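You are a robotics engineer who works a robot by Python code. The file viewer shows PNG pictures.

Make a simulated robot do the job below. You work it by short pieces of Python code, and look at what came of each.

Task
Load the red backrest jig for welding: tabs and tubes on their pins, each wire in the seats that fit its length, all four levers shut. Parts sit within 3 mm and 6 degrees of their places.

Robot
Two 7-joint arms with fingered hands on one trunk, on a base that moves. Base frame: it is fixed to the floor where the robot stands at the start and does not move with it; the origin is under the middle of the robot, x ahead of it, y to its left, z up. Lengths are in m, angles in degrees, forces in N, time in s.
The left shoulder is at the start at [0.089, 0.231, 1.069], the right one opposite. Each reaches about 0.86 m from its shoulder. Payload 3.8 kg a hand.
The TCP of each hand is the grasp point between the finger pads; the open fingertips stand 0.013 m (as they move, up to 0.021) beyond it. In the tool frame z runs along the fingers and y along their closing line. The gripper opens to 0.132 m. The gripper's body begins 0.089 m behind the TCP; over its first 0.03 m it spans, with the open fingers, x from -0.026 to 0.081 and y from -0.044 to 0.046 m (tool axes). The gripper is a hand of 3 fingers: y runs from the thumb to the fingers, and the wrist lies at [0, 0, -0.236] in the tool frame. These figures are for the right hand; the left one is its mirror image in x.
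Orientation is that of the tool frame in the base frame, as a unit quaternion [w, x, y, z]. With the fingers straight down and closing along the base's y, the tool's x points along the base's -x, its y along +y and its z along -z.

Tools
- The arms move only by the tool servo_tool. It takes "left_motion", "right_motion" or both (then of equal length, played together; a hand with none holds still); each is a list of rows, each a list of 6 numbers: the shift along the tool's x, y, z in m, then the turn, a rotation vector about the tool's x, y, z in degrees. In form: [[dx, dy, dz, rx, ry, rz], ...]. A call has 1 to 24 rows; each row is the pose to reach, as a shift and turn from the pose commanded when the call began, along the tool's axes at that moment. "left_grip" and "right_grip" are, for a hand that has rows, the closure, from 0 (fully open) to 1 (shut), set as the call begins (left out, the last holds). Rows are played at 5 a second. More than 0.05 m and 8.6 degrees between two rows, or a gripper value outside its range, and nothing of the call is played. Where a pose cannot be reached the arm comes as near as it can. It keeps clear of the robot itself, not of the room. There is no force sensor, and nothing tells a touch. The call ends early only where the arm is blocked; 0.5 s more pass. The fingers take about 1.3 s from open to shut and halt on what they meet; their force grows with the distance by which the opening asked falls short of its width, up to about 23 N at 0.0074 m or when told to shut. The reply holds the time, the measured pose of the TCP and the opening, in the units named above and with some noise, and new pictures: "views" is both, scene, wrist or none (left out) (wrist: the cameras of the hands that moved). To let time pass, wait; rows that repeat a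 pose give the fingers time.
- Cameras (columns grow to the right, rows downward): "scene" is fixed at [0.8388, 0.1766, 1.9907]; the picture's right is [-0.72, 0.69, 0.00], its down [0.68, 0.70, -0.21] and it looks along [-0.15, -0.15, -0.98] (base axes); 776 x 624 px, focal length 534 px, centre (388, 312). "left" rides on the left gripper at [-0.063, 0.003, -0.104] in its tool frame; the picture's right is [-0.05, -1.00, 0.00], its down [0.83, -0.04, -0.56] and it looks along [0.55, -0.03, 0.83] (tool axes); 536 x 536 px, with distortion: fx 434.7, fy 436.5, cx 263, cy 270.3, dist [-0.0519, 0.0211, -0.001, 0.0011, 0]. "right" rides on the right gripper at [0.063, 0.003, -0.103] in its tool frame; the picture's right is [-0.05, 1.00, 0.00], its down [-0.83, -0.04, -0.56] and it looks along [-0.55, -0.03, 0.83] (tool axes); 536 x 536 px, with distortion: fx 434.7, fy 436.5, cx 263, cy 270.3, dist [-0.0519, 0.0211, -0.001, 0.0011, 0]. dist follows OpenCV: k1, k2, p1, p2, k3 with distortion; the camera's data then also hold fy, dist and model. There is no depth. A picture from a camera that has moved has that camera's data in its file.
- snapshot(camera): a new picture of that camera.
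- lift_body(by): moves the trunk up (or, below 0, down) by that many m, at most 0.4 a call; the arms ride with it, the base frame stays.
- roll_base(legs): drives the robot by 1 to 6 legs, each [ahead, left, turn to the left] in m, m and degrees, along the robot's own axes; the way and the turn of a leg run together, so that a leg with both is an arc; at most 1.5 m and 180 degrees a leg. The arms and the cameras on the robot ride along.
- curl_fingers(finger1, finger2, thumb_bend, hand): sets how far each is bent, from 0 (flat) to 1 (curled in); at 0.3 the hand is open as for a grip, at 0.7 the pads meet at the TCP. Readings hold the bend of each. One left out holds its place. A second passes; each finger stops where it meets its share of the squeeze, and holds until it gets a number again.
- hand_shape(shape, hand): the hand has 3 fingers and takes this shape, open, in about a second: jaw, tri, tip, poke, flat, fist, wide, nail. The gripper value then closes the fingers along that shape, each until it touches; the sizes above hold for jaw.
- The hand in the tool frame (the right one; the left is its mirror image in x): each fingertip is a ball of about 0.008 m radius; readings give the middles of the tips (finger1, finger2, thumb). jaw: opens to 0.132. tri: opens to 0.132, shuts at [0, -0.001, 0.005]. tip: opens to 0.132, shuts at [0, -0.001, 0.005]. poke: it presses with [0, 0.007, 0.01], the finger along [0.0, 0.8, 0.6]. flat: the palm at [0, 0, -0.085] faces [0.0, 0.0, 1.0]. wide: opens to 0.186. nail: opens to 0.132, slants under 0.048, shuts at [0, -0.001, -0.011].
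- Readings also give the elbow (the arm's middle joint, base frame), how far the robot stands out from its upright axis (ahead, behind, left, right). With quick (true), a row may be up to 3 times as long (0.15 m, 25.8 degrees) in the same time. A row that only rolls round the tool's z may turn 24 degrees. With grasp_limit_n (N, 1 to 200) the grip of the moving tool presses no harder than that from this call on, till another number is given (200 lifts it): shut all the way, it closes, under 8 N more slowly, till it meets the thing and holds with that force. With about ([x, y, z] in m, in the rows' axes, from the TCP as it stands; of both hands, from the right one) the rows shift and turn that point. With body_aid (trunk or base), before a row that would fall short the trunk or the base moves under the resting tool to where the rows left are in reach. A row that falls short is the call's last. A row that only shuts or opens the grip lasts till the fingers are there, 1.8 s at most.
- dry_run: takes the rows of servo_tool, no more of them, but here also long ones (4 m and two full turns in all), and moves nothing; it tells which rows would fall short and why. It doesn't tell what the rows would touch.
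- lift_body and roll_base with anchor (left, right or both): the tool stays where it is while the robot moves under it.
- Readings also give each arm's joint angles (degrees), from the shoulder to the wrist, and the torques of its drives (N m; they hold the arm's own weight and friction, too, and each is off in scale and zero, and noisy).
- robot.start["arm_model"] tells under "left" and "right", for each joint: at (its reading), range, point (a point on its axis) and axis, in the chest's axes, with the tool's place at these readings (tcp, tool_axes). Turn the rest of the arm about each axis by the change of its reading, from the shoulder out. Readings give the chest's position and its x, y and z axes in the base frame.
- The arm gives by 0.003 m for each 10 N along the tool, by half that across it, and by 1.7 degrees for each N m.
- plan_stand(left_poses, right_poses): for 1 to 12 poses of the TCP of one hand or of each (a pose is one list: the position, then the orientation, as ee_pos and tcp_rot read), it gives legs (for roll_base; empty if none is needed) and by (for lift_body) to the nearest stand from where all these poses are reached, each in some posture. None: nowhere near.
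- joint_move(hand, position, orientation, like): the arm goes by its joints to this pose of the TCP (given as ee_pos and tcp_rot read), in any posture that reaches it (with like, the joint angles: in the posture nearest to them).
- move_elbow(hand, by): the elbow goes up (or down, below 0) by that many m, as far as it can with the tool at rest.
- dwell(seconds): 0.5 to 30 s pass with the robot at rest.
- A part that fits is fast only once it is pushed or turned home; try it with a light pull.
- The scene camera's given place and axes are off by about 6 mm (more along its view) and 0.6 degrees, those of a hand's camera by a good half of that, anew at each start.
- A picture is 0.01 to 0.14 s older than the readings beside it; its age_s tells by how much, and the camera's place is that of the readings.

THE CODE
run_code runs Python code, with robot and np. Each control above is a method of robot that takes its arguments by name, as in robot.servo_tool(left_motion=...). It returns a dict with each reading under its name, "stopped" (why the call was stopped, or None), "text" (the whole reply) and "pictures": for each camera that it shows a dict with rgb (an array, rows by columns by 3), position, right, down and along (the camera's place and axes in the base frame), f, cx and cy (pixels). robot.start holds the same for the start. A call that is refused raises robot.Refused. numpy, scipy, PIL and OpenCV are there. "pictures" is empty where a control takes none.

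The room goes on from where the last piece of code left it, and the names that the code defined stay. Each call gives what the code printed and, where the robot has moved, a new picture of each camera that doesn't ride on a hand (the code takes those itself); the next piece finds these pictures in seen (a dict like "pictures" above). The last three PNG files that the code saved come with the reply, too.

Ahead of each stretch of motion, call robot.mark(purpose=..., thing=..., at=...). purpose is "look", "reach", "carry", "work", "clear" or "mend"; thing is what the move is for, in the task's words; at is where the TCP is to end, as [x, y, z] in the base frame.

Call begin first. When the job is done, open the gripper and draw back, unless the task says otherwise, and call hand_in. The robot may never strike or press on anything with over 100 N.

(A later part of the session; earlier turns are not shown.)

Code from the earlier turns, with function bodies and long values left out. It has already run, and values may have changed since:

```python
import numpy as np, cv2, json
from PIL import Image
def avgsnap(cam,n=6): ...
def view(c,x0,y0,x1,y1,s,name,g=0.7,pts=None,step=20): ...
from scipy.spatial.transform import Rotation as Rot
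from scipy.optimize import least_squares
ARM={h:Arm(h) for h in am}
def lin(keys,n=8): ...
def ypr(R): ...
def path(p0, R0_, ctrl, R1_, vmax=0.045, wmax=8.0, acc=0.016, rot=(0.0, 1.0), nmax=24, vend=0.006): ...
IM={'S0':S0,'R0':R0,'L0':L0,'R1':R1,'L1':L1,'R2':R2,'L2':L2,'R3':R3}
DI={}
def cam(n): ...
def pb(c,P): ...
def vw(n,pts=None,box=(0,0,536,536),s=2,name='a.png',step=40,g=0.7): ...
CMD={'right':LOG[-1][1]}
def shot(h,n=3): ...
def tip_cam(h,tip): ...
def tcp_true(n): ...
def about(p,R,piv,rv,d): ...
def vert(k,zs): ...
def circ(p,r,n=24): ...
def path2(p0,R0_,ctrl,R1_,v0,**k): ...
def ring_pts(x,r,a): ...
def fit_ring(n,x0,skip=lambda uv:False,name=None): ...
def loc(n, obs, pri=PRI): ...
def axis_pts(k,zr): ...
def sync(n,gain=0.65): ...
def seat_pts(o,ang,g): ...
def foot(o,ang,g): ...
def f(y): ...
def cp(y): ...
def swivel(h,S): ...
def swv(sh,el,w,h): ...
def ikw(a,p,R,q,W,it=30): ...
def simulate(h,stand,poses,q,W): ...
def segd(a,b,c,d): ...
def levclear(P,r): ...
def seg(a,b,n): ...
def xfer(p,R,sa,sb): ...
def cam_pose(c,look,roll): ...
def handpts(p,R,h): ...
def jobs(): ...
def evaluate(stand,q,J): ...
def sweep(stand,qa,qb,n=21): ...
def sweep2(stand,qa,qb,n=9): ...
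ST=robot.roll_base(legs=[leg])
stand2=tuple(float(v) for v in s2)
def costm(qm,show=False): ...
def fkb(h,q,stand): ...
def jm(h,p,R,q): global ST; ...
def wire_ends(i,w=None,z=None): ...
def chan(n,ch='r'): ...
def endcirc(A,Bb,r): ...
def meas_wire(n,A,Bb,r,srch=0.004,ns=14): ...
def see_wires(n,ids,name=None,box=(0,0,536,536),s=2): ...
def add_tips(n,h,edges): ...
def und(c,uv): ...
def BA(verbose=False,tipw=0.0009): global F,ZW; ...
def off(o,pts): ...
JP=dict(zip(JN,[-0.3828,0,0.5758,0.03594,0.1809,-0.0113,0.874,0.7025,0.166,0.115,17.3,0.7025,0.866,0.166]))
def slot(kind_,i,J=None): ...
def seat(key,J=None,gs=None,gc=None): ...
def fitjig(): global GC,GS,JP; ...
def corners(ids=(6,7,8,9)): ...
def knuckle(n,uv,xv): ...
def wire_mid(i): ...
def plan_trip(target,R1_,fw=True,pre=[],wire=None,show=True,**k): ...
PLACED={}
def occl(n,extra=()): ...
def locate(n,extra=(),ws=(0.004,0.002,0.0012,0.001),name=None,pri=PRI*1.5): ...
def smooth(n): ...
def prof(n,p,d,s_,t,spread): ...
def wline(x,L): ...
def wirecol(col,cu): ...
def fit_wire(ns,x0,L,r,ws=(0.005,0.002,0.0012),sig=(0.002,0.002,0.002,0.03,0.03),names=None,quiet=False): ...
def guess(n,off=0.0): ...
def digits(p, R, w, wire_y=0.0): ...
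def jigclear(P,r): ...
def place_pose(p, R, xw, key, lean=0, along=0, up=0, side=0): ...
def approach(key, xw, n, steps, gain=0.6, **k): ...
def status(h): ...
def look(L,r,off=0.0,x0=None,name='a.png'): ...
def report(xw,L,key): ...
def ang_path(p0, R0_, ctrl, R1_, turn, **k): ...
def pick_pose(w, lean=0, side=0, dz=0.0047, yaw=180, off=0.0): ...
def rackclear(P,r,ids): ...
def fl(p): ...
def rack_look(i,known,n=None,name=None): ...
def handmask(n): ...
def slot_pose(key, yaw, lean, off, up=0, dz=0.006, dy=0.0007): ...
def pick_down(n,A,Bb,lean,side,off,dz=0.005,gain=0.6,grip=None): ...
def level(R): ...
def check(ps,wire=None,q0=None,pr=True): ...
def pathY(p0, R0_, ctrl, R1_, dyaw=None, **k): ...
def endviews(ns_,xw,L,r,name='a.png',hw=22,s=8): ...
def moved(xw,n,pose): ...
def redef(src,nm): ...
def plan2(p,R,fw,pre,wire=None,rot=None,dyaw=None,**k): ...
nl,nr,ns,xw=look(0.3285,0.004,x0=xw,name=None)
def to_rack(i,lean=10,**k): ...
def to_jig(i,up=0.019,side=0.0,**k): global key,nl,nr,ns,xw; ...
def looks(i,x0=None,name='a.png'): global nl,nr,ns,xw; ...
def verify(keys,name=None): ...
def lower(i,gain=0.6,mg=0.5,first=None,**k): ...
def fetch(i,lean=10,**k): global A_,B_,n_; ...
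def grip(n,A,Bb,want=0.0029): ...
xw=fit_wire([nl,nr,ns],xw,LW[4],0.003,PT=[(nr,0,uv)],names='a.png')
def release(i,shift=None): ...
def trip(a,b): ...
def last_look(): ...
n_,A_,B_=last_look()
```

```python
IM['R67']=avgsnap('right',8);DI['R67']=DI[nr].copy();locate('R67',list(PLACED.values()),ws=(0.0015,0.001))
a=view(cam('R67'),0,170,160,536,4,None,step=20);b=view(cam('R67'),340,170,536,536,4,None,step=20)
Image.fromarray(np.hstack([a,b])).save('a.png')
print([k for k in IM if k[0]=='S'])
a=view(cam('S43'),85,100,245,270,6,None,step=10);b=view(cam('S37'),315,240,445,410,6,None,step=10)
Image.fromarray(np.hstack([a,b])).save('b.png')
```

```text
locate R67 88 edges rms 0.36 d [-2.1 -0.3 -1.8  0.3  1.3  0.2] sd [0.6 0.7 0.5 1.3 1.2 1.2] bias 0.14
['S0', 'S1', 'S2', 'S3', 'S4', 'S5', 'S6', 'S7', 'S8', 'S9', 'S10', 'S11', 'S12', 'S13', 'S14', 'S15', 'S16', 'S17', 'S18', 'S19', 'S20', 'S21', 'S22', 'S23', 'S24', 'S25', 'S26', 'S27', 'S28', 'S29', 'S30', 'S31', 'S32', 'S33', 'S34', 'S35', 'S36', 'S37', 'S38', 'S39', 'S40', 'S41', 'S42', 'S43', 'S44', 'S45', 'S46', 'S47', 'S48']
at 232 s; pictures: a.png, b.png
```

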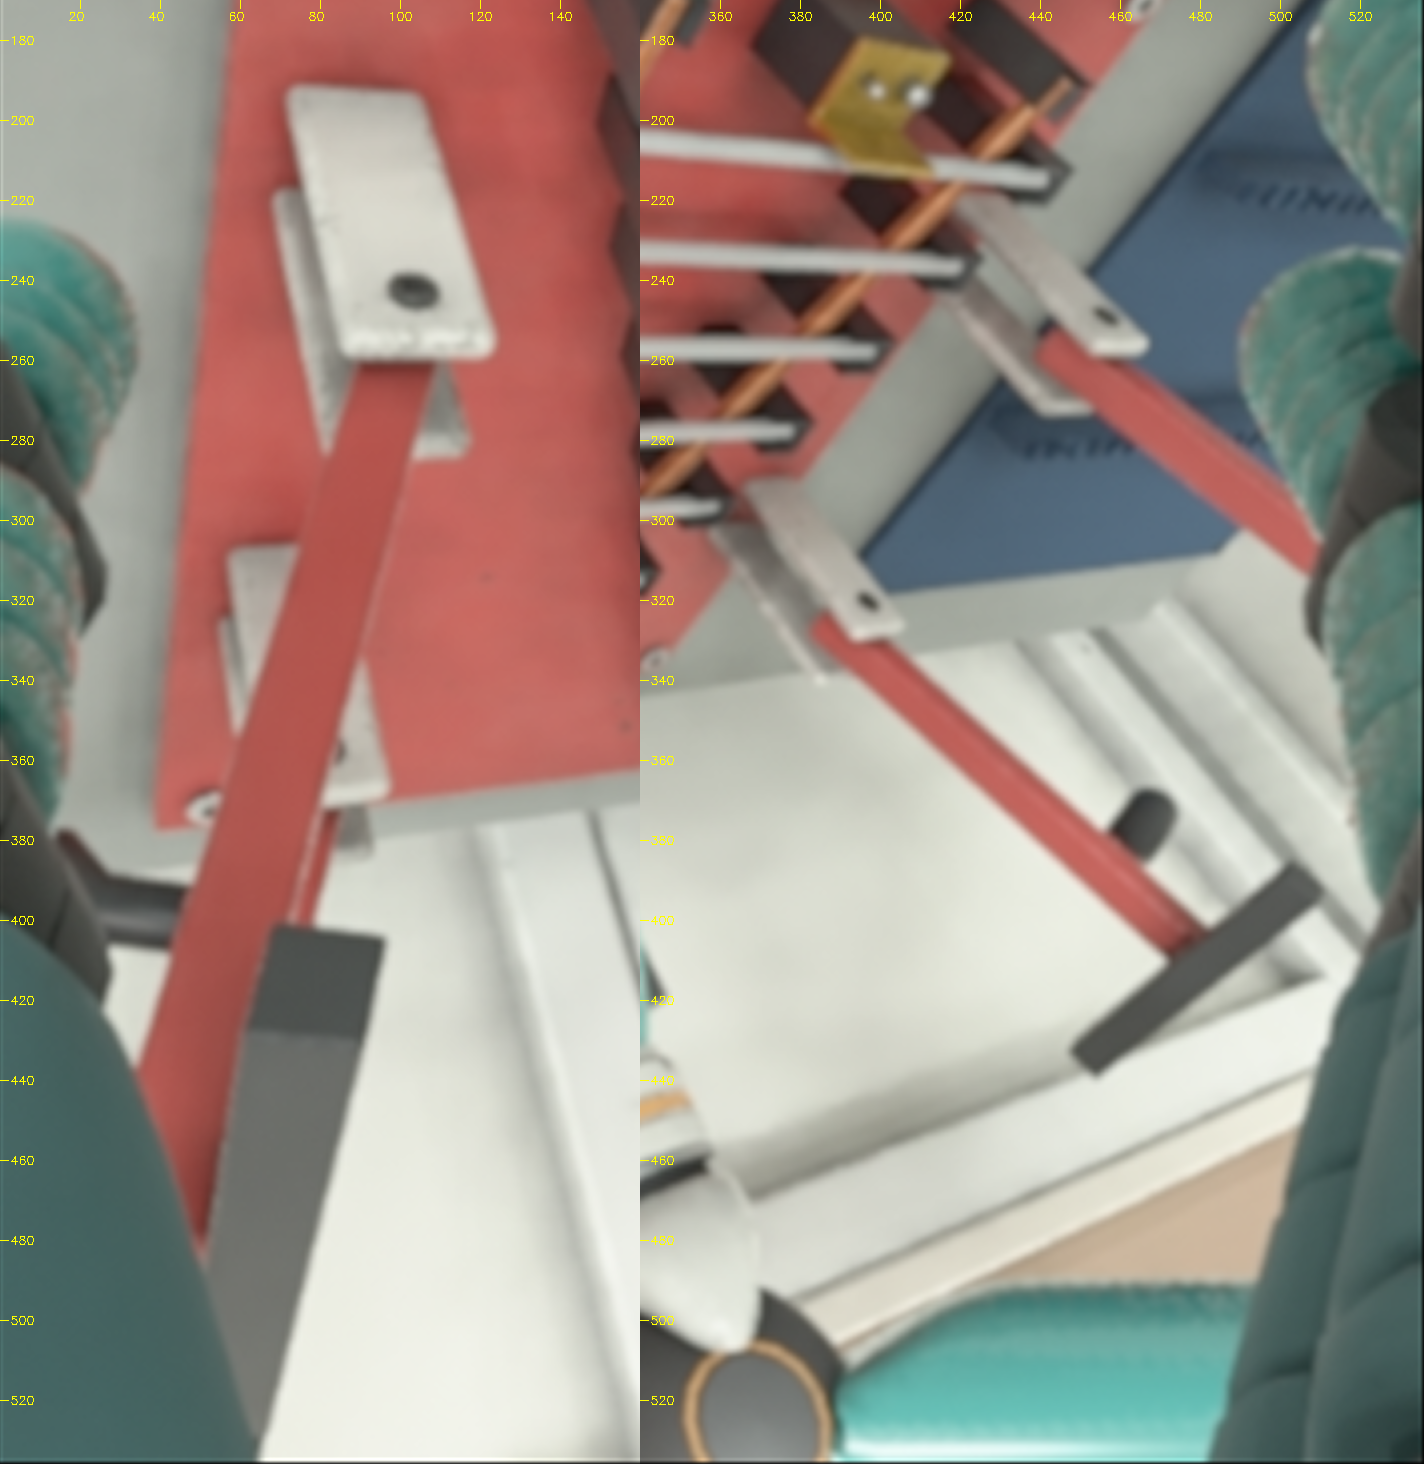

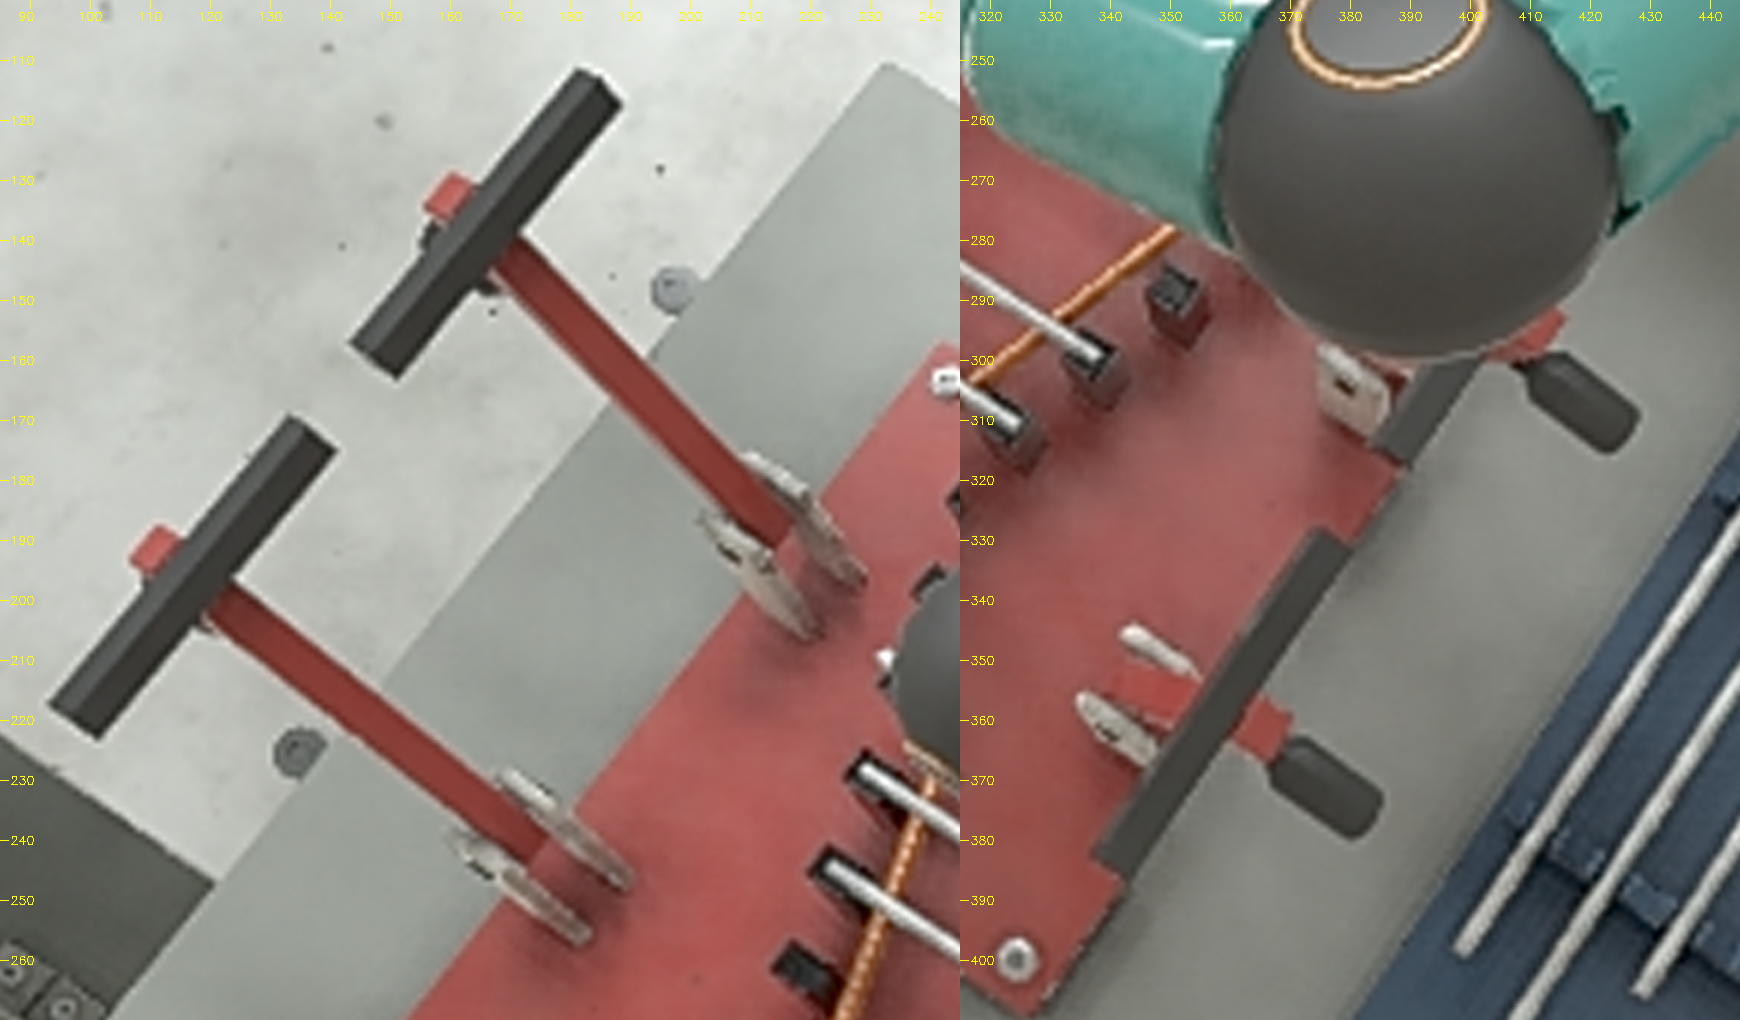

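```python
VC=float(JP['vc'])
LM=dict(hv=0.225,hz=0.897,u1=0.630,u2=0.776,cw=0.016,th=110,La=0.175,rt=0.162,nt=0.011,tl=0.057,ta=0.006,tb=0.006,rk=0.135,k0=0.022,k1=0.054,kr=0.010,aw=0.007,at=0.005)
def lev(sg,j,th,r,n,du=0,M=None):
    # sg +1 left, -1 right; j 0 near, 1 far; r along the arm, n toward the knob
    M=M or LM;t=np.radians(th);return np.array([M['u%d'%(j+1)]+du,VC+sg*(M['hv']-r*np.cos(t)+n*np.sin(t)),M['hz']+r*np.sin(t)+n*np.cos(t)])
def tb(sg,j,e,a,b,M,th=None): return lev(sg,j,M['th'] if th is None else th,M['rt']+a*M['ta'],-M['nt']+b*M['tb'],e*M['tl'],M)
OB=[('R67',lambda M:lev(-1,0,0,0,0,-M['cw'],M),(103.5,242.7)),('R67',lambda M:lev(1,0,0,0,0,-M['cw'],M),(456.3,249)),('R67',lambda M:lev(1,1,0,0,0,-M['cw'],M),(397,320)),
('R67',lambda M:tb(-1,0,-1,-1,1,M),(68,401.3)),('R67',lambda M:tb(-1,0,-1,-1,-1,M),(96.3,404.7)),('R67',lambda M:tb(-1,0,-1,1,-1,M),(88.7,430)),('R67',lambda M:tb(-1,0,-1,1,1,M),(61,427)),
('R67',lambda M:tb(1,1,-1,-1,-1,M),(502.5,385.5)),('R67',lambda M:tb(1,1,1,-1,-1,M),(447.5,432.5)),('R67',lambda M:tb(1,1,1,1,-1,M),(454,439)),
('S43',lambda M:tb(-1,0,-1,1,1,M),(182,111.2)),('S43',lambda M:tb(-1,0,-1,-1,-1,M),(188.7,117.2)),('S43',lambda M:tb(-1,0,1,-1,-1,M),(151,163.3)),('S43',lambda M:tb(-1,0,1,1,1,M),(143,157)),
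('S43',lambda M:tb(-1,1,-1,1,1,M),(133.3,169)),('S43',lambda M:tb(-1,1,-1,-1,-1,M),(141,175.2)),('S43',lambda M:tb(-1,1,1,-1,-1,M),(101,223.2)),('S43',lambda M:tb(-1,1,1,1,1,M),(93,217.3)),
('S37',lambda M:tb(1,1,-1,1,1,M),(380.3,331)),('S37',lambda M:tb(1,1,1,1,1,M),(343,386.2)),('S37',lambda M:tb(1,1,-1,-1,-1,M),(374.2,328)),('S37',lambda M:tb(1,1,1,-1,-1,M),(337.5,382.7)),
('S43',lambda M:lev(-1,0,0,0,0,M['cw'],M),(207,192.3)),('S43',lambda M:lev(-1,1,0,0,0,M['cw'],M),(165.3,245)),('S37',lambda M:lev(1,1,0,0,0,M['cw'],M),(339.7,362.7)),('S37',lambda M:lev(1,0,0,0,0,M['cw'],M),(379,304.3)),
('S37',lambda M:lev(1,1,M['th'],M['rk'],M['k1'],0,M),(382.3,376)),('S37',lambda M:lev(1,1,M['th'],M['rk'],M['k0'],0,M),(370,367.3)),('S37',lambda M:lev(1,0,M['th'],M['rk'],M['k1'],0,M),(425,311.5)),('S37',lambda M:lev(1,0,M['th'],M['rk'],M['k0'],0,M),(413,303)),
('R67',lambda M:lev(1,1,M['th'],M['rk'],M['k1']-0.002,0,M),(467.3,374.5)),
('S43',lambda M:lev(-1,0,M['th'],M['La'],M['at'],0,M),(158,131.5)),('S43',lambda M:lev(-1,1,M['th'],M['La'],M['at'],0,M),(109,190.5)),('S37',lambda M:lev(1,1,M['th'],M['La'],M['at'],0,M),(368.7,362.3))]
ks=['hv','hz','u1','u2','cw','th','La','rt','nt','tl','ta','tb','rk','k0','k1'];x0=np.array([LM[k] for k in ks]);cs={n:cam(n) for n in('R67','S43','S37')}
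def f(x):
    M=dict(LM);M.update(zip(ks,x));return np.r_[np.concatenate([pb(cs[n],g(M))[0]-uv for n,g,uv in OB]),(x-x0)/np.where(np.array(ks)=='th',5,0.01)]
s_=least_squares(f,x0,x_scale=np.where(np.array(ks)=='th',1,0.001),loss='soft_l1');LM.update(zip(ks,map(float,s_.x)))
print({k:round(v,4) for k,v in LM.items()});print(s_.fun[:-len(ks)].reshape(-1,2).round(1).tolist())
def levpts(sg,j,th,M=None):
    M=M or LM;P=[tb(sg,j,e,a,b,M,th) for e in(-1,1) for a in(-1,1) for b in(-1,1)]+[lev(sg,j,th,r,n*M['at'],d*M['aw'],M) for r in(0.02,0.08,M['La']) for n in(-1,1) for d in(-1,1)]
    return np.array(P+[lev(sg,j,th,M['rk']+M['kr']*np.cos(a),n,M['kr']*np.sin(a),M) for n in(M['k0'],M['k1']) for a in np.arange(0,6.28,0.785)]+[lev(sg,j,0,0,0,d*M['cw'],M) for d in(-1,1)])
P=np.concatenate([levpts(sg,j,LM['th']) for sg in(1,-1) for j in(0,1)])
a=vw('R67',P,(0,170,160,536),4,None,20);b=vw('R67',P,(340,170,536,536),4,None,20);Image.fromarray(np.hstack([a,b])).save('a.png')
a=vw('S43',P,(85,100,245,270),6,None,10);b=vw('S37',P,(315,240,445,410),6,None,10);Image.fromarray(np.hstack([a,b])).save('b.png')
print(lev(1,0,LM['th'],LM['rk'],0.04),lev(1,0,0,LM['rk'],0.04),tb(1,0,0,0,-1,LM,0))
```

```text
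{'hv': 0.2251, 'hz': 0.9003, 'u1': 0.6303, 'u2': 0.7735, 'cw': 0.0177, 'th': 110.2267, 'La': 0.1715, 'rt': 0.1653, 'nt': 0.0134, 'tl': 0.0573, 'ta': 0.0061, 'tb': 0.0056, 'rk': 0.1272, 'k0': 0.024, 'k1': 0.052, 'kr': 0.01, 'aw': 0.007, 'at': 0.005}
[[-0.0, -0.3], [-0.5, 0.3], [-0.2, 0.2], [0.3, -0.3], [-1.5, -0.1], [0.5, 0.0], [0.4, -0.4], [-1.5, 3.0], [-0.5, 0.1], [-0.3, 0.0], [-1.1, -0.2], [-0.2, -0.1], [-0.4, -0.6], [-0.3, -0.2], [-0.4, -0.5], [-0.2, -0.8], [-0.0, -0.8], [-0.4, -0.7], [0.5, 0.5], [0.3, 0.5], [-0.3, -0.3], [-0.9, -0.5], [-0.6, 0.2], [-0.4, -0.3], [-0.2, -0.6], [-0.1, 0.5], [-0.1, -0.6], [0.1, -0.4], [-0.4, 0.2], [0.2, -0.1], [1.2, -0.7], [-0.0, 0.2], [0.0, -0.5], [-0.6, 0.6]]
[ 0.6303 -0.0762  1.0058] [ 0.6303 -0.2849  0.9403] [ 0.6303 -0.323   0.8813]
at 232 s; pictures: a.png, b.png
```

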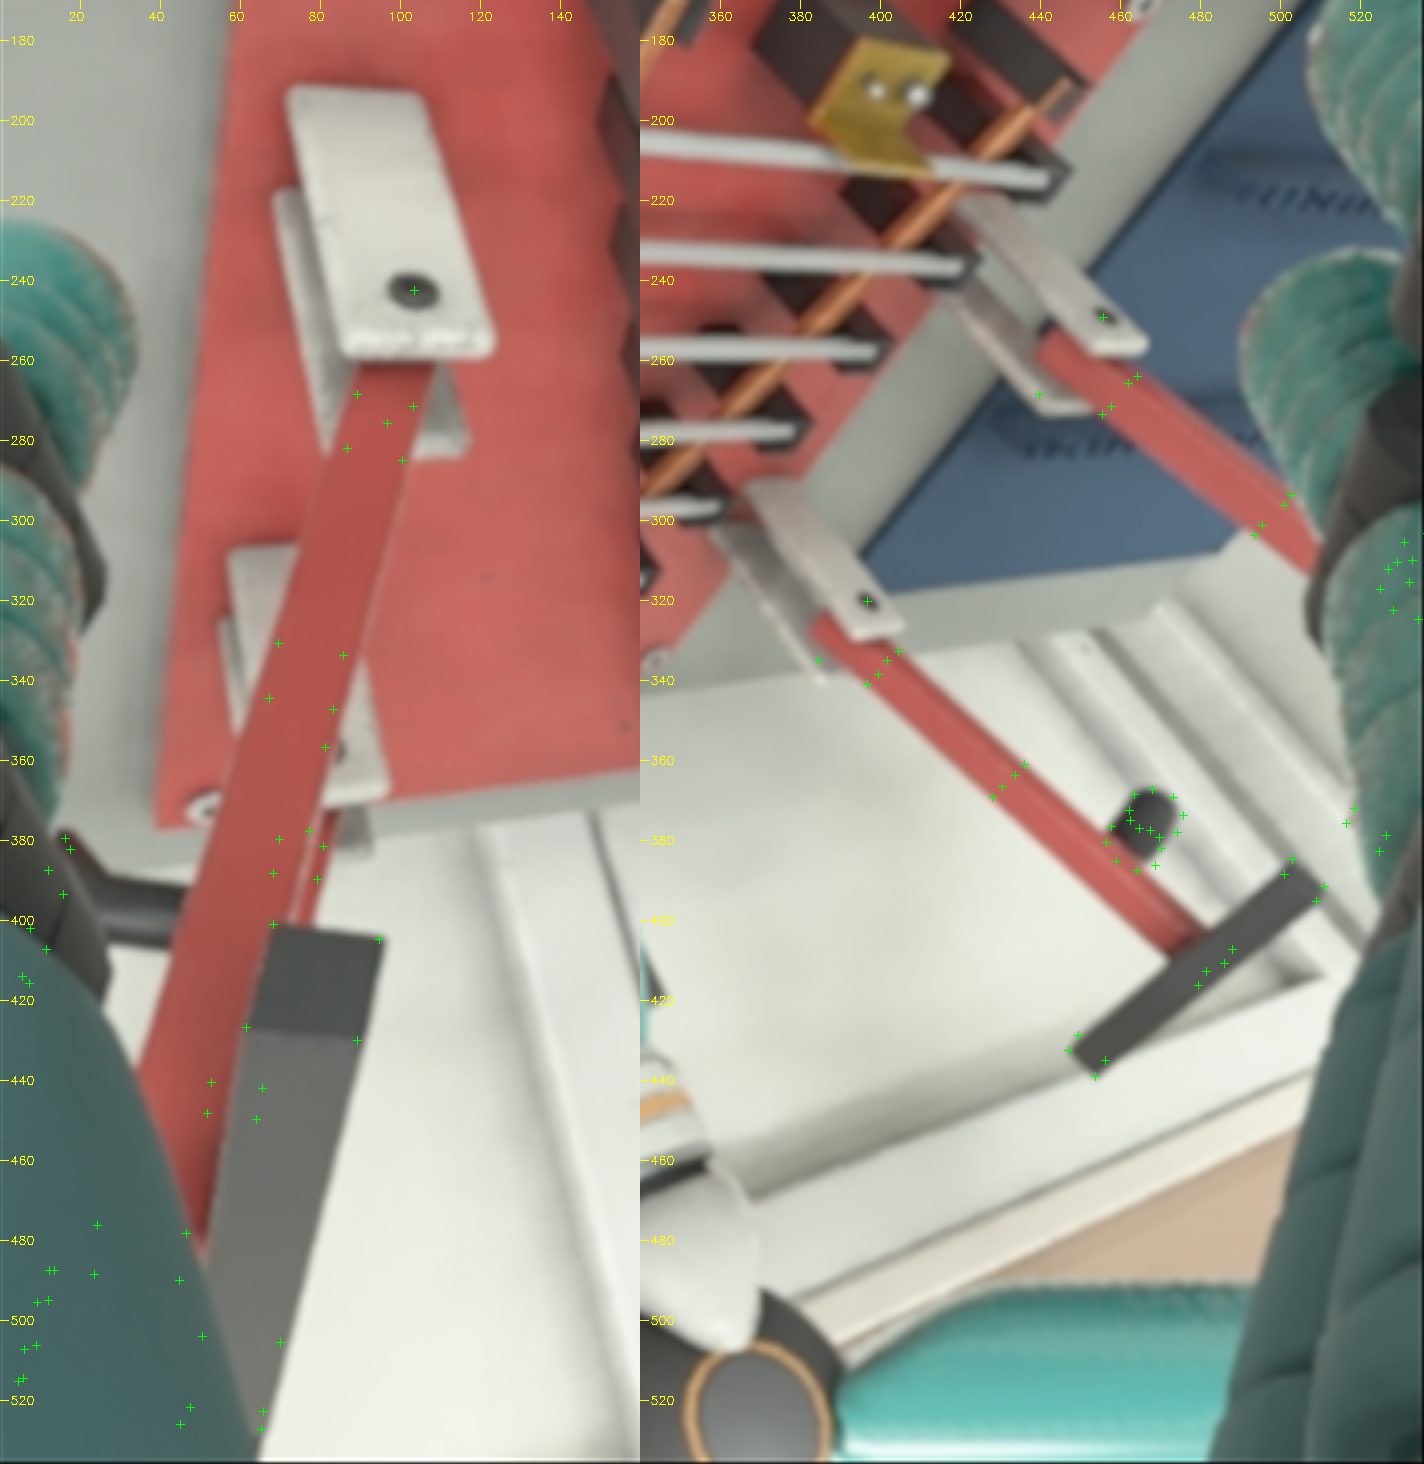

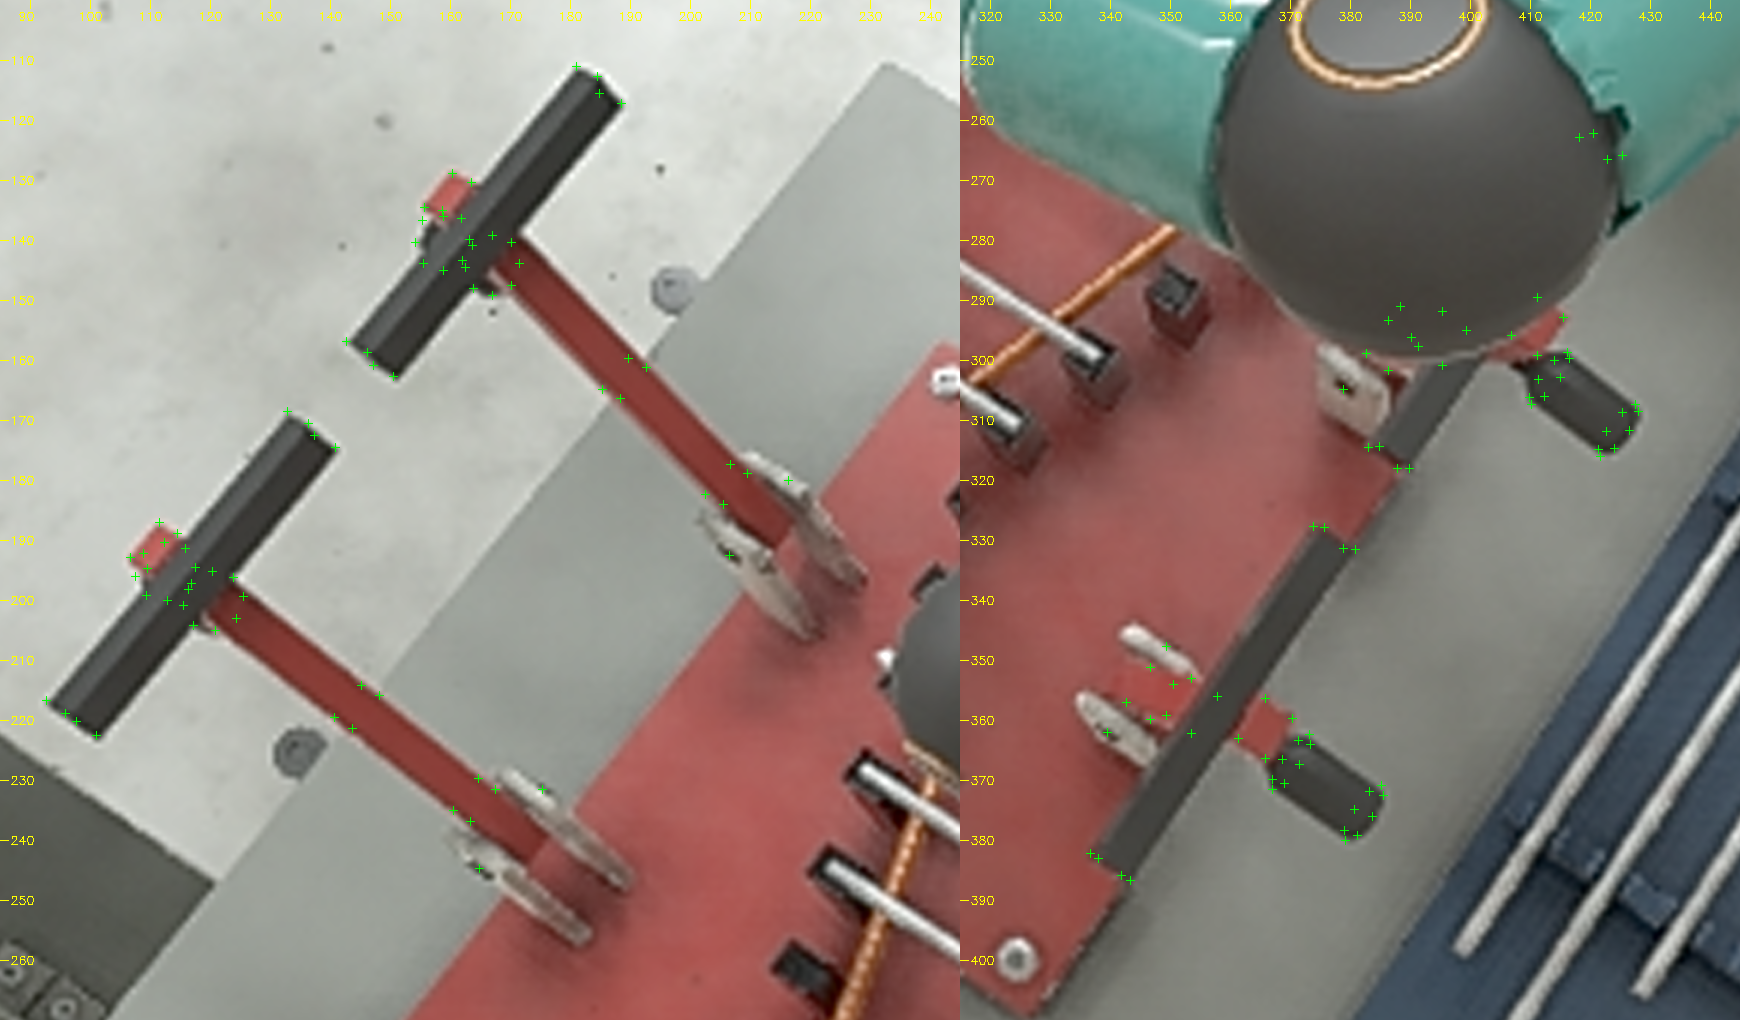

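```python
LS={(sg,j):110.2 for sg in(1,-1) for j in(0,1)}
def caps(LS,skip=None):
    C=[]
    for (sg,j),th in LS.items():
        C.append((lev(sg,j,90,-0.05,0),lev(sg,j,90,0.003,0),0.022))
        C.append((lev(sg,j,th,0,0),lev(sg,j,th,0.168,0),0.009))
        C.append((lev(sg,j,th,0.165,-0.0134,-0.055),lev(sg,j,th,0.165,-0.0134,0.055),0.009))
        if (sg,j)!=skip: C.append((lev(sg,j,th,0.127,0.01),lev(sg,j,th,0.127,0.046),0.011))
    return [np.array(x) for x in zip(*C)]
def cclear(P,r,C):
    A,Bb,R_=C;e=Bb-A;t=np.clip(((P[:,None]-A)*e).sum(2)/(e*e).sum(1),0,1);return float((np.linalg.norm(P[:,None]-A-t[...,None]*e,axis=2)-R_-np.reshape(r,(-1,1))).min())
def hpts(p,R,h,w=0.02):
    P,r=handpts(p,R,h);P,r=np.r_[P[:4],P[-2:]],np.r_[r[:4],r[-2:]];L=[]
    for x_,s in((0.012,1),(-0.012,1),(0,-1)):
        L+=[[x_,s*0.036,-0.085,.016],[x_,s*(0.047+w*0.22),-0.042,.014],[x_,s*(0.022+w*0.45),-0.012,.011],[x_,s*(0.008+w/2),0.0045,.008]]
    L=np.array(L);return np.r_[P,p+L[:,:3]@R.T],np.r_[r,L[:,3]]
def kpose(sg,j,th,be,ga,flip,back=0,nk=0.038,dz=0.002):
    c=lev(sg,j,th,LM['rk'],nk);n=(lev(sg,j,th,0,1)-lev(sg,j,th,0,0));r=(lev(sg,j,th,1,0)-lev(sg,j,th,0,0));be,ga=np.radians([be,ga])
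    s=np.cos(ga)*r-np.sin(ga)*np.array([1,0,0]);b=np.cos(be)*n+np.sin(be)*s;y=flip*np.cross(n,s);z=-b
    return c-z*(dz+back),np.c_[np.cross(y,z),y,z]
def sim(h,ps,q0,stand=None):
    o=simulate(h,stand or stand2,ps,np.radians(q0),np.ones(7));Q=np.array([x[0] for x in o]);lim=np.degrees(ARM[h].lim)
    return o,Q,float(np.minimum(Q-lim[:,0],lim[:,1]-Q).min()),max(x[2] for x in o)
HEAD=np.array([0.385,-0.32,1.14])
def arc_eval(h,sg,j,be0,be1,ga,flip,pstart,q0,LS,stand=None):
    pg=kpose(sg,j,110.2,be0,ga,flip,0.045);tr=lin([pstart,pg],14);arc=[kpose(sg,j,t,be1+(be0-be1)*t/110.2,ga,flip) for t in np.linspace(110.2,0,12)]
    o,Q,mg,err=sim(h,tr+arc,q0,stand);cl=1
    if err>0.002: return None
    for t,(p,R),x in zip(np.linspace(110.2,0,12),arc,o[14:]):
        L=dict(LS);L[sg,j]=t;C=caps(L,(sg,j));P,r=hpts(p,R,h);cl=min(cl,cclear(P[:6],r[:6],C),cclear(seg(x[1],x[3],7),0.056,C),(P[:6,2]-r[:6]).min()-0.90)
    hd=min(np.linalg.norm(seg(x[1],x[3],7)-HEAD,axis=1).min()-0.075-0.056 for x in o[14:])
    return dict(be=(be0,be1),ga=ga,flip=flip,mg=round(mg),cl=round(cl,3),hd=round(hd,3),turn=round(np.degrees(Rot.from_matrix(pstart[1].T@pg[1]).magnitude())),ev=round(max(abs(x[1][1]-VC) for x in o),2),trav=round(np.abs(np.diff(Q,axis=0)).sum()),q0=Q[13].round(0).tolist(),q1=Q[-1].round(0).tolist())
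p0,R0_=CMD['left'];ps0=lin([(p0,R0_),(np.array([0.70,-0.25,1.13]),R0_)],6);qa=sim('left',ps0,ST['left_joint angles'])[1][-1]
res=[arc_eval('left',1,0,be,be,ga,fp,ps0[-1],qa,LS) for be in(35,45,55,65) for ga in(0,20,40,60) for fp in(1,-1)]
for r in sorted([r for r in res if r],key=lambda r:-r['mg'])[:14]: print(r)
```

```text
{'be': (55, 55), 'ga': 0, 'flip': 1, 'mg': 5, 'cl': np.float64(0.026), 'hd': np.float64(0.12), 'turn': 56, 'ev': np.float64(0.63), 'trav': 748, 'q0': [111.0, 130.0, -118.0, 122.0, 153.0, -60.0, -0.0], 'q1': [114.0, 14.0, -110.0, 82.0, 116.0, -110.0, 97.0]}
{'be': (45, 45), 'ga': 0, 'flip': 1, 'mg': 0, 'cl': np.float64(0.049), 'hd': np.float64(0.124), 'turn': 65, 'ev': np.float64(0.63), 'trav': 821, 'q0': [114.0, 129.0, -129.0, 117.0, 164.0, -62.0, -15.0], 'q1': [118.0, 20.0, -110.0, 91.0, 117.0, -99.0, 97.0]}
{'be': (65, 65), 'ga': 0, 'flip': 1, 'mg': 0, 'cl': np.float64(0.003), 'hd': np.float64(0.106), 'turn': 46, 'ev': np.float64(0.63), 'trav': 691, 'q0': [112.0, 130.0, -111.0, 126.0, 141.0, -62.0, 15.0], 'q1': [114.0, 6.0, -117.0, 73.0, 120.0, -115.0, 92.0]}
at 232 s; pictures: none, as the robot has not moved
```

```python
import itertools
def search(h,sg,j,pstart,qa,LS,stand=None,bes=((55,55),(60,45),(65,40),(70,35)),gas=(-25,-12,0,12,25,40),top=12):
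    res=[arc_eval(h,sg,j,b0,b1,ga,fp,pstart,qa,LS,stand) for (b0,b1) in bes for ga in gas for fp in(1,-1)]
    res=sorted([r for r in res if r],key=lambda r:-r['mg'])
    for r in res[:top]: print({k:(float(v) if isinstance(v,np.floating) else v) for k,v in r.items()})
    return res
print('near left');search('left',1,0,ps0[-1],qa,LS);
print('far left');search('left',1,1,ps0[-1],qa,LS);
```

```text
near left
{'be': (65, 40), 'ga': -12, 'flip': 1, 'mg': 15, 'cl': 0.05, 'hd': 0.146, 'turn': 45, 'ev': 0.62, 'trav': 566, 'q0': [106.0, 120.0, -108.0, 116.0, 149.0, -70.0, 14.0], 'q1': [117.0, 25.0, -109.0, 90.0, 121.0, -96.0, 103.0]}
{'be': (70, 35), 'ga': -12, 'flip': 1, 'mg': 15, 'cl': 0.05, 'hd': 0.145, 'turn': 40, 'ev': 0.62, 'trav': 514, 'q0': [108.0, 119.0, -106.0, 118.0, 144.0, -71.0, 21.0], 'q1': [118.0, 29.0, -109.0, 94.0, 120.0, -91.0, 104.0]}
{'be': (70, 35), 'ga': -25, 'flip': 1, 'mg': 13, 'cl': 0.032, 'hd': 0.164, 'turn': 44, 'ev': 0.6, 'trav': 480, 'q0': [102.0, 108.0, -104.0, 106.0, 151.0, -81.0, 19.0], 'q1': [118.0, 30.0, -111.0, 91.0, 126.0, -90.0, 110.0]}
{'be': (60, 45), 'ga': -12, 'flip': 1, 'mg': 10, 'cl': 0.049, 'hd': 0.144, 'turn': 50, 'ev': 0.62, 'trav': 620, 'q0': [105.0, 120.0, -110.0, 115.0, 154.0, -69.0, 8.0], 'q1': [116.0, 22.0, -110.0, 85.0, 122.0, -101.0, 102.0]}
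{'be': (65, 40), 'ga': -25, 'flip': 1, 'mg': 9, 'cl': 0.032, 'hd': 0.165, 'turn': 48, 'ev': 0.6, 'trav': 528, 'q0': [100.0, 109.0, -105.0, 105.0, 155.0, -80.0, 14.0], 'q1': [117.0, 26.0, -112.0, 86.0, 128.0, -95.0, 108.0]}
{'be': (60, 45), 'ga': 0, 'flip': 1, 'mg': 7, 'cl': 0.049, 'hd': 0.125, 'turn': 51, 'ev': 0.63, 'trav': 668, 'q0': [111.0, 131.0, -114.0, 124.0, 147.0, -61.0, 8.0], 'q1': [116.0, 21.0, -108.0, 91.0, 115.0, -101.0, 98.0]}
{'be': (65, 40), 'ga': 0, 'flip': 1, 'mg': 7, 'cl': 0.058, 'hd': 0.124, 'turn': 46, 'ev': 0.63, 'trav': 608, 'q0': [112.0, 130.0, -111.0, 126.0, 141.0, -62.0, 15.0], 'q1': [117.0, 24.0, -107.0, 95.0, 114.0, -97.0, 99.0]}
{'be': (70, 35), 'ga': 0, 'flip': 1, 'mg': 7, 'cl': 0.053, 'hd': 0.124, 'turn': 41, 'ev': 0.63, 'trav': 552, 'q0': [114.0, 129.0, -108.0, 128.0, 136.0, -63.0, 23.0], 'q1': [118.0, 28.0, -107.0, 99.0, 113.0, -92.0, 100.0]}
{'be': (55, 55), 'ga': 0, 'flip': 1, 'mg': 5, 'cl': 0.026, 'hd': 0.12, 'turn': 56, 'ev': 0.63, 'trav': 748, 'q0': [111.0, 130.0, -118.0, 122.0, 153.0, -60.0, -0.0], 'q1': [114.0, 14.0, -110.0, 82.0, 116.0, -110.0, 97.0]}
{'be': (55, 55), 'ga': -12, 'flip': 1, 'mg': 4, 'cl': 0.026, 'hd': 0.137, 'turn': 55, 'ev': 0.62, 'trav': 694, 'q0': [103.0, 120.0, -113.0, 113.0, 160.0, -68.0, 1.0], 'q1': [113.0, 15.0, -112.0, 76.0, 124.0, -110.0, 99.0]}
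{'be': (60, 45), 'ga': -25, 'flip': 1, 'mg': 4, 'cl': 0.032, 'hd': 0.164, 'turn': 53, 'ev': 0.61, 'trav': 578, 'q0': [98.0, 110.0, -107.0, 104.0, 160.0, -79.0, 9.0], 'q1': [115.0, 23.0, -112.0, 81.0, 129.0, -100.0, 107.0]}
{'be': (55, 55), 'ga': 12, 'flip': 1, 'mg': 0, 'cl': 0.026, 'hd': 0.077, 'turn': 58, 'ev': 0.63, 'trav': 939, 'q0': [118.0, 142.0, -122.0, 129.0, 144.0, -54.0, -1.0], 'q1': [134.0, 2.0, -131.0, 89.0, 130.0, -88.0, 82.0]}
far left
{'be': (70, 35), 'ga': 12, 'flip': 1, 'mg': 23, 'cl': 0.054, 'hd': 0.189, 'turn': 44, 'ev': 0.61, 'trav': 541, 'q0': [107.0, 113.0, -105.0, 111.0, 139.0, -50.0, 14.0], 'q1': [116.0, 27.0, -112.0, 76.0, 104.0, -92.0, 68.0]}
{'be': (65, 40), 'ga': 25, 'flip': 1, 'mg': 18, 'cl': 0.04, 'hd': 0.171, 'turn': 55, 'ev': 0.62, 'trav': 678, 'q0': [112.0, 122.0, -115.0, 120.0, 139.0, -34.0, 3.0], 'q1': [117.0, 26.0, -113.0, 83.0, 97.0, -92.0, 64.0]}
{'be': (70, 35), 'ga': 0, 'flip': 1, 'mg': 18, 'cl': 0.053, 'hd': 0.191, 'turn': 41, 'ev': 0.59, 'trav': 499, 'q0': [102.0, 104.0, -101.0, 98.0, 146.0, -64.0, 12.0], 'q1': [115.0, 24.0, -114.0, 68.0, 111.0, -95.0, 72.0]}
{'be': (70, 35), 'ga': 25, 'flip': 1, 'mg': 18, 'cl': 0.04, 'hd': 0.18, 'turn': 51, 'ev': 0.62, 'trav': 599, 'q0': [112.0, 122.0, -112.0, 123.0, 126.0, -35.0, 18.0], 'q1': [116.0, 30.0, -111.0, 85.0, 97.0, -90.0, 63.0]}
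{'be': (65, 40), 'ga': 12, 'flip': 1, 'mg': 15, 'cl': 0.058, 'hd': 0.178, 'turn': 49, 'ev': 0.61, 'trav': 605, 'q0': [104.0, 113.0, -107.0, 109.0, 148.0, -49.0, 4.0], 'q1': [116.0, 23.0, -115.0, 73.0, 105.0, -95.0, 67.0]}
{'be': (70, 35), 'ga': -12, 'flip': 1, 'mg': 13, 'cl': 0.055, 'hd': 0.189, 'turn': 40, 'ev': 0.56, 'trav': 473, 'q0': [98.0, 95.0, -98.0, 83.0, 151.0, -79.0, 12.0], 'q1': [113.0, 23.0, -115.0, 59.0, 117.0, -98.0, 76.0]}
{'be': (65, 40), 'ga': 0, 'flip': 1, 'mg': 11, 'cl': 0.058, 'hd': 0.178, 'turn': 46, 'ev': 0.59, 'trav': 555, 'q0': [99.0, 105.0, -101.0, 96.0, 153.0, -63.0, 5.0], 'q1': [114.0, 20.0, -116.0, 63.0, 111.0, -99.0, 70.0]}
{'be': (70, 35), 'ga': -25, 'flip': 1, 'mg': 10, 'cl': 0.054, 'hd': 0.183, 'turn': 44, 'ev': 0.53, 'trav': 478, 'q0': [95.0, 83.0, -96.0, 65.0, 154.0, -95.0, 12.0], 'q1': [112.0, 21.0, -117.0, 51.0, 124.0, -101.0, 81.0]}
{'be': (65, 40), 'ga': -12, 'flip': 1, 'mg': 8, 'cl': 0.059, 'hd': 0.17, 'turn': 45, 'ev': 0.57, 'trav': 528, 'q0': [96.0, 95.0, -98.0, 82.0, 156.0, -78.0, 7.0], 'q1': [112.0, 18.0, -117.0, 53.0, 117.0, -103.0, 74.0]}
{'be': (65, 40), 'ga': 40, 'flip': 1, 'mg': 8, 'cl': 0.019, 'hd': 0.153, 'turn': 65, 'ev': 0.63, 'trav': 808, 'q0': [119.0, 131.0, -127.0, 131.0, 120.0, -17.0, 9.0], 'q1': [115.0, 31.0, -108.0, 94.0, 84.0, -92.0, 60.0]}
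{'be': (70, 35), 'ga': 40, 'flip': 1, 'mg': 7, 'cl': 0.018, 'hd': 0.16, 'turn': 61, 'ev': 0.63, 'trav': 663, 'q0': [111.0, 129.0, -118.0, 135.0, 97.0, -17.0, 35.0], 'q1': [120.0, 32.0, -115.0, 95.0, 92.0, -82.0, 58.0]}
{'be': (60, 45), 'ga': 12, 'flip': 1, 'mg': 5, 'cl': 0.049, 'hd': 0.167, 'turn': 54, 'ev': 0.61, 'trav': 670, 'q0': [102.0, 113.0, -108.0, 106.0, 158.0, -49.0, -7.0], 'q1': [116.0, 19.0, -117.0, 69.0, 105.0, -98.0, 67.0]}
at 232 s; pictures: none, as the robot has not moved
```

```python
print(CMD['right'][0],ypr(CMD['right'][1]),CMD['right'][1].round(2),np.degrees(ARM['right'].lim).round(0).tolist())
pr=CMD['right'];qr=ST['right_joint angles']
print('near right');search('right',-1,0,pr,qr,LS,gas=(-12,0,12,25,40,55),top=8);
L2=dict(LS);L2[-1,0]=0
print('far right');search('right',-1,1,pr,qr,L2,gas=(0,12,25,40,55,70),top=8);
```

```text
[ 0.4555 -0.6211  1.0829] [ 23.3116 -15.2054  20.6933] [[-0.9  -0.42  0.09]
 [-0.34  0.82  0.46]
 [-0.26  0.38 -0.89]] [[-66.0, 170.0], [-23.0, 147.0], [-147.0, 147.0], [2.0, 144.0], [-164.0, 164.0], [-115.0, 115.0], [-172.0, 172.0]]
near right
{'be': (70, 35), 'ga': 0, 'flip': -1, 'mg': 15, 'cl': 0.053, 'hd': 0.109, 'turn': 116, 'ev': 0.46, 'trav': 530, 'q0': [85.0, 81.0, -72.0, 75.0, 139.0, -90.0, -3.0], 'q1': [112.0, 28.0, -98.0, 101.0, 92.0, -100.0, 78.0]}
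{'be': (70, 35), 'ga': 12, 'flip': -1, 'mg': 15, 'cl': 0.054, 'hd': 0.088, 'turn': 113, 'ev': 0.46, 'trav': 513, 'q0': [80.0, 91.0, -70.0, 88.0, 142.0, -75.0, -7.0], 'q1': [110.0, 30.0, -96.0, 108.0, 85.0, -100.0, 72.0]}
{'be': (70, 35), 'ga': 25, 'flip': -1, 'mg': 15, 'cl': 0.054, 'hd': 0.06, 'turn': 111, 'ev': 0.46, 'trav': 538, 'q0': [74.0, 101.0, -70.0, 101.0, 148.0, -57.0, -17.0], 'q1': [108.0, 33.0, -94.0, 115.0, 77.0, -100.0, 65.0]}
{'be': (65, 40), 'ga': 0, 'flip': -1, 'mg': 13, 'cl': 0.058, 'hd': 0.105, 'turn': 117, 'ev': 0.46, 'trav': 563, 'q0': [83.0, 80.0, -73.0, 71.0, 144.0, -92.0, -6.0], 'q1': [113.0, 24.0, -101.0, 99.0, 93.0, -102.0, 79.0]}
{'be': (65, 40), 'ga': 12, 'flip': -1, 'mg': 13, 'cl': 0.059, 'hd': 0.08, 'turn': 114, 'ev': 0.46, 'trav': 552, 'q0': [78.0, 90.0, -71.0, 84.0, 147.0, -77.0, -12.0], 'q1': [112.0, 26.0, -99.0, 106.0, 85.0, -102.0, 74.0]}
{'be': (60, 45), 'ga': 0, 'flip': -1, 'mg': 12, 'cl': 0.049, 'hd': 0.1, 'turn': 118, 'ev': 0.46, 'trav': 600, 'q0': [82.0, 79.0, -74.0, 67.0, 148.0, -94.0, -10.0], 'q1': [114.0, 20.0, -104.0, 96.0, 94.0, -103.0, 80.0]}
{'be': (60, 45), 'ga': 12, 'flip': -1, 'mg': 11, 'cl': 0.049, 'hd': 0.075, 'turn': 114, 'ev': 0.46, 'trav': 591, 'q0': [77.0, 88.0, -73.0, 80.0, 153.0, -79.0, -17.0], 'q1': [114.0, 22.0, -102.0, 105.0, 86.0, -103.0, 76.0]}
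{'be': (70, 35), 'ga': -12, 'flip': -1, 'mg': 10, 'cl': 0.05, 'hd': 0.13, 'turn': 120, 'ev': 0.46, 'trav': 568, 'q0': [89.0, 70.0, -75.0, 59.0, 137.0, -105.0, -2.0], 'q1': [112.0, 26.0, -99.0, 95.0, 98.0, -100.0, 84.0]}
far right
{'be': (65, 40), 'ga': 12, 'flip': -1, 'mg': 17, 'cl': 0.059, 'hd': 0.145, 'turn': 114, 'ev': 0.46, 'trav': 604, 'q0': [90.0, 58.0, -74.0, 37.0, 142.0, -92.0, -17.0], 'q1': [116.0, 14.0, -111.0, 67.0, 90.0, -89.0, 47.0]}
{'be': (65, 40), 'ga': 25, 'flip': -1, 'mg': 17, 'cl': 0.059, 'hd': 0.146, 'turn': 111, 'ev': 0.46, 'trav': 558, 'q0': [83.0, 73.0, -73.0, 63.0, 147.0, -70.0, -19.0], 'q1': [119.0, 18.0, -112.0, 80.0, 85.0, -83.0, 44.0]}
{'be': (70, 35), 'ga': 12, 'flip': -1, 'mg': 17, 'cl': 0.054, 'hd': 0.157, 'turn': 113, 'ev': 0.46, 'trav': 553, 'q0': [91.0, 61.0, -74.0, 45.0, 137.0, -87.0, -12.0], 'q1': [115.0, 17.0, -107.0, 69.0, 90.0, -88.0, 45.0]}
{'be': (70, 35), 'ga': 25, 'flip': -1, 'mg': 17, 'cl': 0.054, 'hd': 0.158, 'turn': 111, 'ev': 0.46, 'trav': 515, 'q0': [85.0, 75.0, -73.0, 69.0, 141.0, -66.0, -13.0], 'q1': [117.0, 22.0, -108.0, 80.0, 85.0, -82.0, 41.0]}
{'be': (60, 45), 'ga': 12, 'flip': -1, 'mg': 16, 'cl': 0.049, 'hd': 0.131, 'turn': 114, 'ev': 0.46, 'trav': 679, 'q0': [90.0, 53.0, -75.0, 24.0, 145.0, -99.0, -23.0], 'q1': [117.0, 10.0, -114.0, 66.0, 91.0, -90.0, 48.0]}
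{'be': (70, 35), 'ga': 40, 'flip': -1, 'mg': 14, 'cl': 0.042, 'hd': 0.152, 'turn': 110, 'ev': 0.46, 'trav': 554, 'q0': [78.0, 85.0, -74.0, 87.0, 149.0, -43.0, -24.0], 'q1': [121.0, 25.0, -114.0, 90.0, 82.0, -71.0, 36.0]}
{'be': (60, 45), 'ga': 25, 'flip': -1, 'mg': 12, 'cl': 0.049, 'hd': 0.134, 'turn': 111, 'ev': 0.46, 'trav': 604, 'q0': [82.0, 70.0, -73.0, 56.0, 152.0, -74.0, -25.0], 'q1': [120.0, 15.0, -116.0, 79.0, 85.0, -83.0, 47.0]}
{'be': (55, 55), 'ga': 25, 'flip': -1, 'mg': 7, 'cl': 0.026, 'hd': 0.111, 'turn': 111, 'ev': 0.46, 'trav': 675, 'q0': [81.0, 66.0, -73.0, 48.0, 157.0, -80.0, -29.0], 'q1': [121.0, 8.0, -121.0, 77.0, 83.0, -86.0, 51.0]}
at 232 s; pictures: none, as the robot has not moved
```

```python
def vet(h,ps,LS,w=0.045,skip=None,q0=None,other=True):
    o,Q,mg,err=sim(h,ps,ST[h+'_joint angles'] if q0 is None else q0);C=caps(LS,skip);al=[CMD[h]]+list(ps) if q0 is None else list(ps)
    hc=[round(cclear(*hpts(p,R,h,w),C),3) for p,R in ps];hmin=min(cclear(*hpts(p,R,h,w),C) for p,R in lin(al,3))
    ac=min(cclear(np.r_[seg(x[4],x[1],5),seg(x[1],x[3],7)],0.056,C) for x in o);hd=min(np.linalg.norm(seg(x[1],x[3],7)-HEAD,axis=1).min()-0.131 for x in o)
    oh='right' if h=='left' else 'left';oo=simulate(oh,stand2,[CMD[oh]],np.radians(ST[oh+'_joint angles']),np.ones(7))[0];OP=np.r_[hpts(*CMD[oh],oh,ST[oh+'_opening'])[0],seg(oo[1],oo[3],7)]
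    od=min(np.linalg.norm(np.r_[hpts(p,R,h,w)[0],seg(x[1],x[3],7)][:,None]-OP,axis=2).min()-0.1 for (p,R),x in zip(ps,o))
    st_=max(np.linalg.norm(a[0]-b[0]) for a,b in zip(al[1:],al[:-1]));rt=max(np.degrees(Rot.from_matrix(a[1].T@b[1]).magnitude()) for a,b in zip(al[1:],al[:-1]))
    print(len(ps),'rows err',round(err,4),'marg',round(mg),'hand',round(hmin,3),'arm',round(ac,3),'head',round(hd,3),'other arm',round(od,3),'elbow v',round(min(x[1][1] for x in o),3),round(max(x[1][1] for x in o),3),'step',round(st_,4),round(rt,2),'q',Q[-1].round(0));print('  ',hc)
    return Q[-1]
KP={(1,1):(65,40,15,1),(1,0):(65,40,-10,1),(-1,0):(65,40,8,-1),(-1,1):(65,40,22,-1)}
def kp(sg,j,th,back=0,**k):
    b0,b1,ga,fp=KP[sg,j];return kpose(sg,j,th,b1+(b0-b1)*np.clip(th,0,120)/110.2,ga,fp,back,**k)
p0,R0_=CMD['left'];pg,Rg=kp(1,1,110.2,0.035);pb_,_=kp(1,1,110.2,0.11)
pre=[(p0-R0_[:,2]*0.008,R0_)]
ps=pre+path(pre[-1][0],R0_,[[p0[0],p0[1],1.05],[0.76,-0.22,1.15],[0.76,-0.06,1.15],pb_,pg],Rg,rot=(0.15,0.85),vmax=0.048,acc=0.02,vend=0.006,wmax=8.3)
vet('left',ps,LS);print([a.round(3).tolist() for a,b in ps])
```

```text
17 rows err 0.0002 marg 17 hand 0.024 arm 0.098 head 0.217 other arm 0.233 elbow v -0.125 0.238 step 0.0461 6.63 q [ 104.  114. -108.  112.  147.  -43.    3.]
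   [0.144, 0.153, 0.173, 0.185, 0.194, 0.187, 0.159, 0.129, 0.101, 0.079, 0.066, 0.062, 0.071, 0.066, 0.045, 0.032, 0.024]
[[0.755, -0.382, 0.893], [0.755, -0.381, 0.908], [0.755, -0.379, 0.942], [0.755, -0.372, 0.987], [0.755, -0.358, 1.031], [0.756, -0.335, 1.07], [0.757, -0.3, 1.1], [0.758, -0.259, 1.122], [0.759, -0.216, 1.139], [0.76, -0.171, 1.148], [0.76, -0.125, 1.15], [0.759, -0.08, 1.144], [0.755, -0.038, 1.124], [0.752, -0.019, 1.087], [0.757, -0.031, 1.056], [0.762, -0.045, 1.039], [0.765, -0.052, 1.032]]
at 232 s; pictures: none, as the robot has not moved
```

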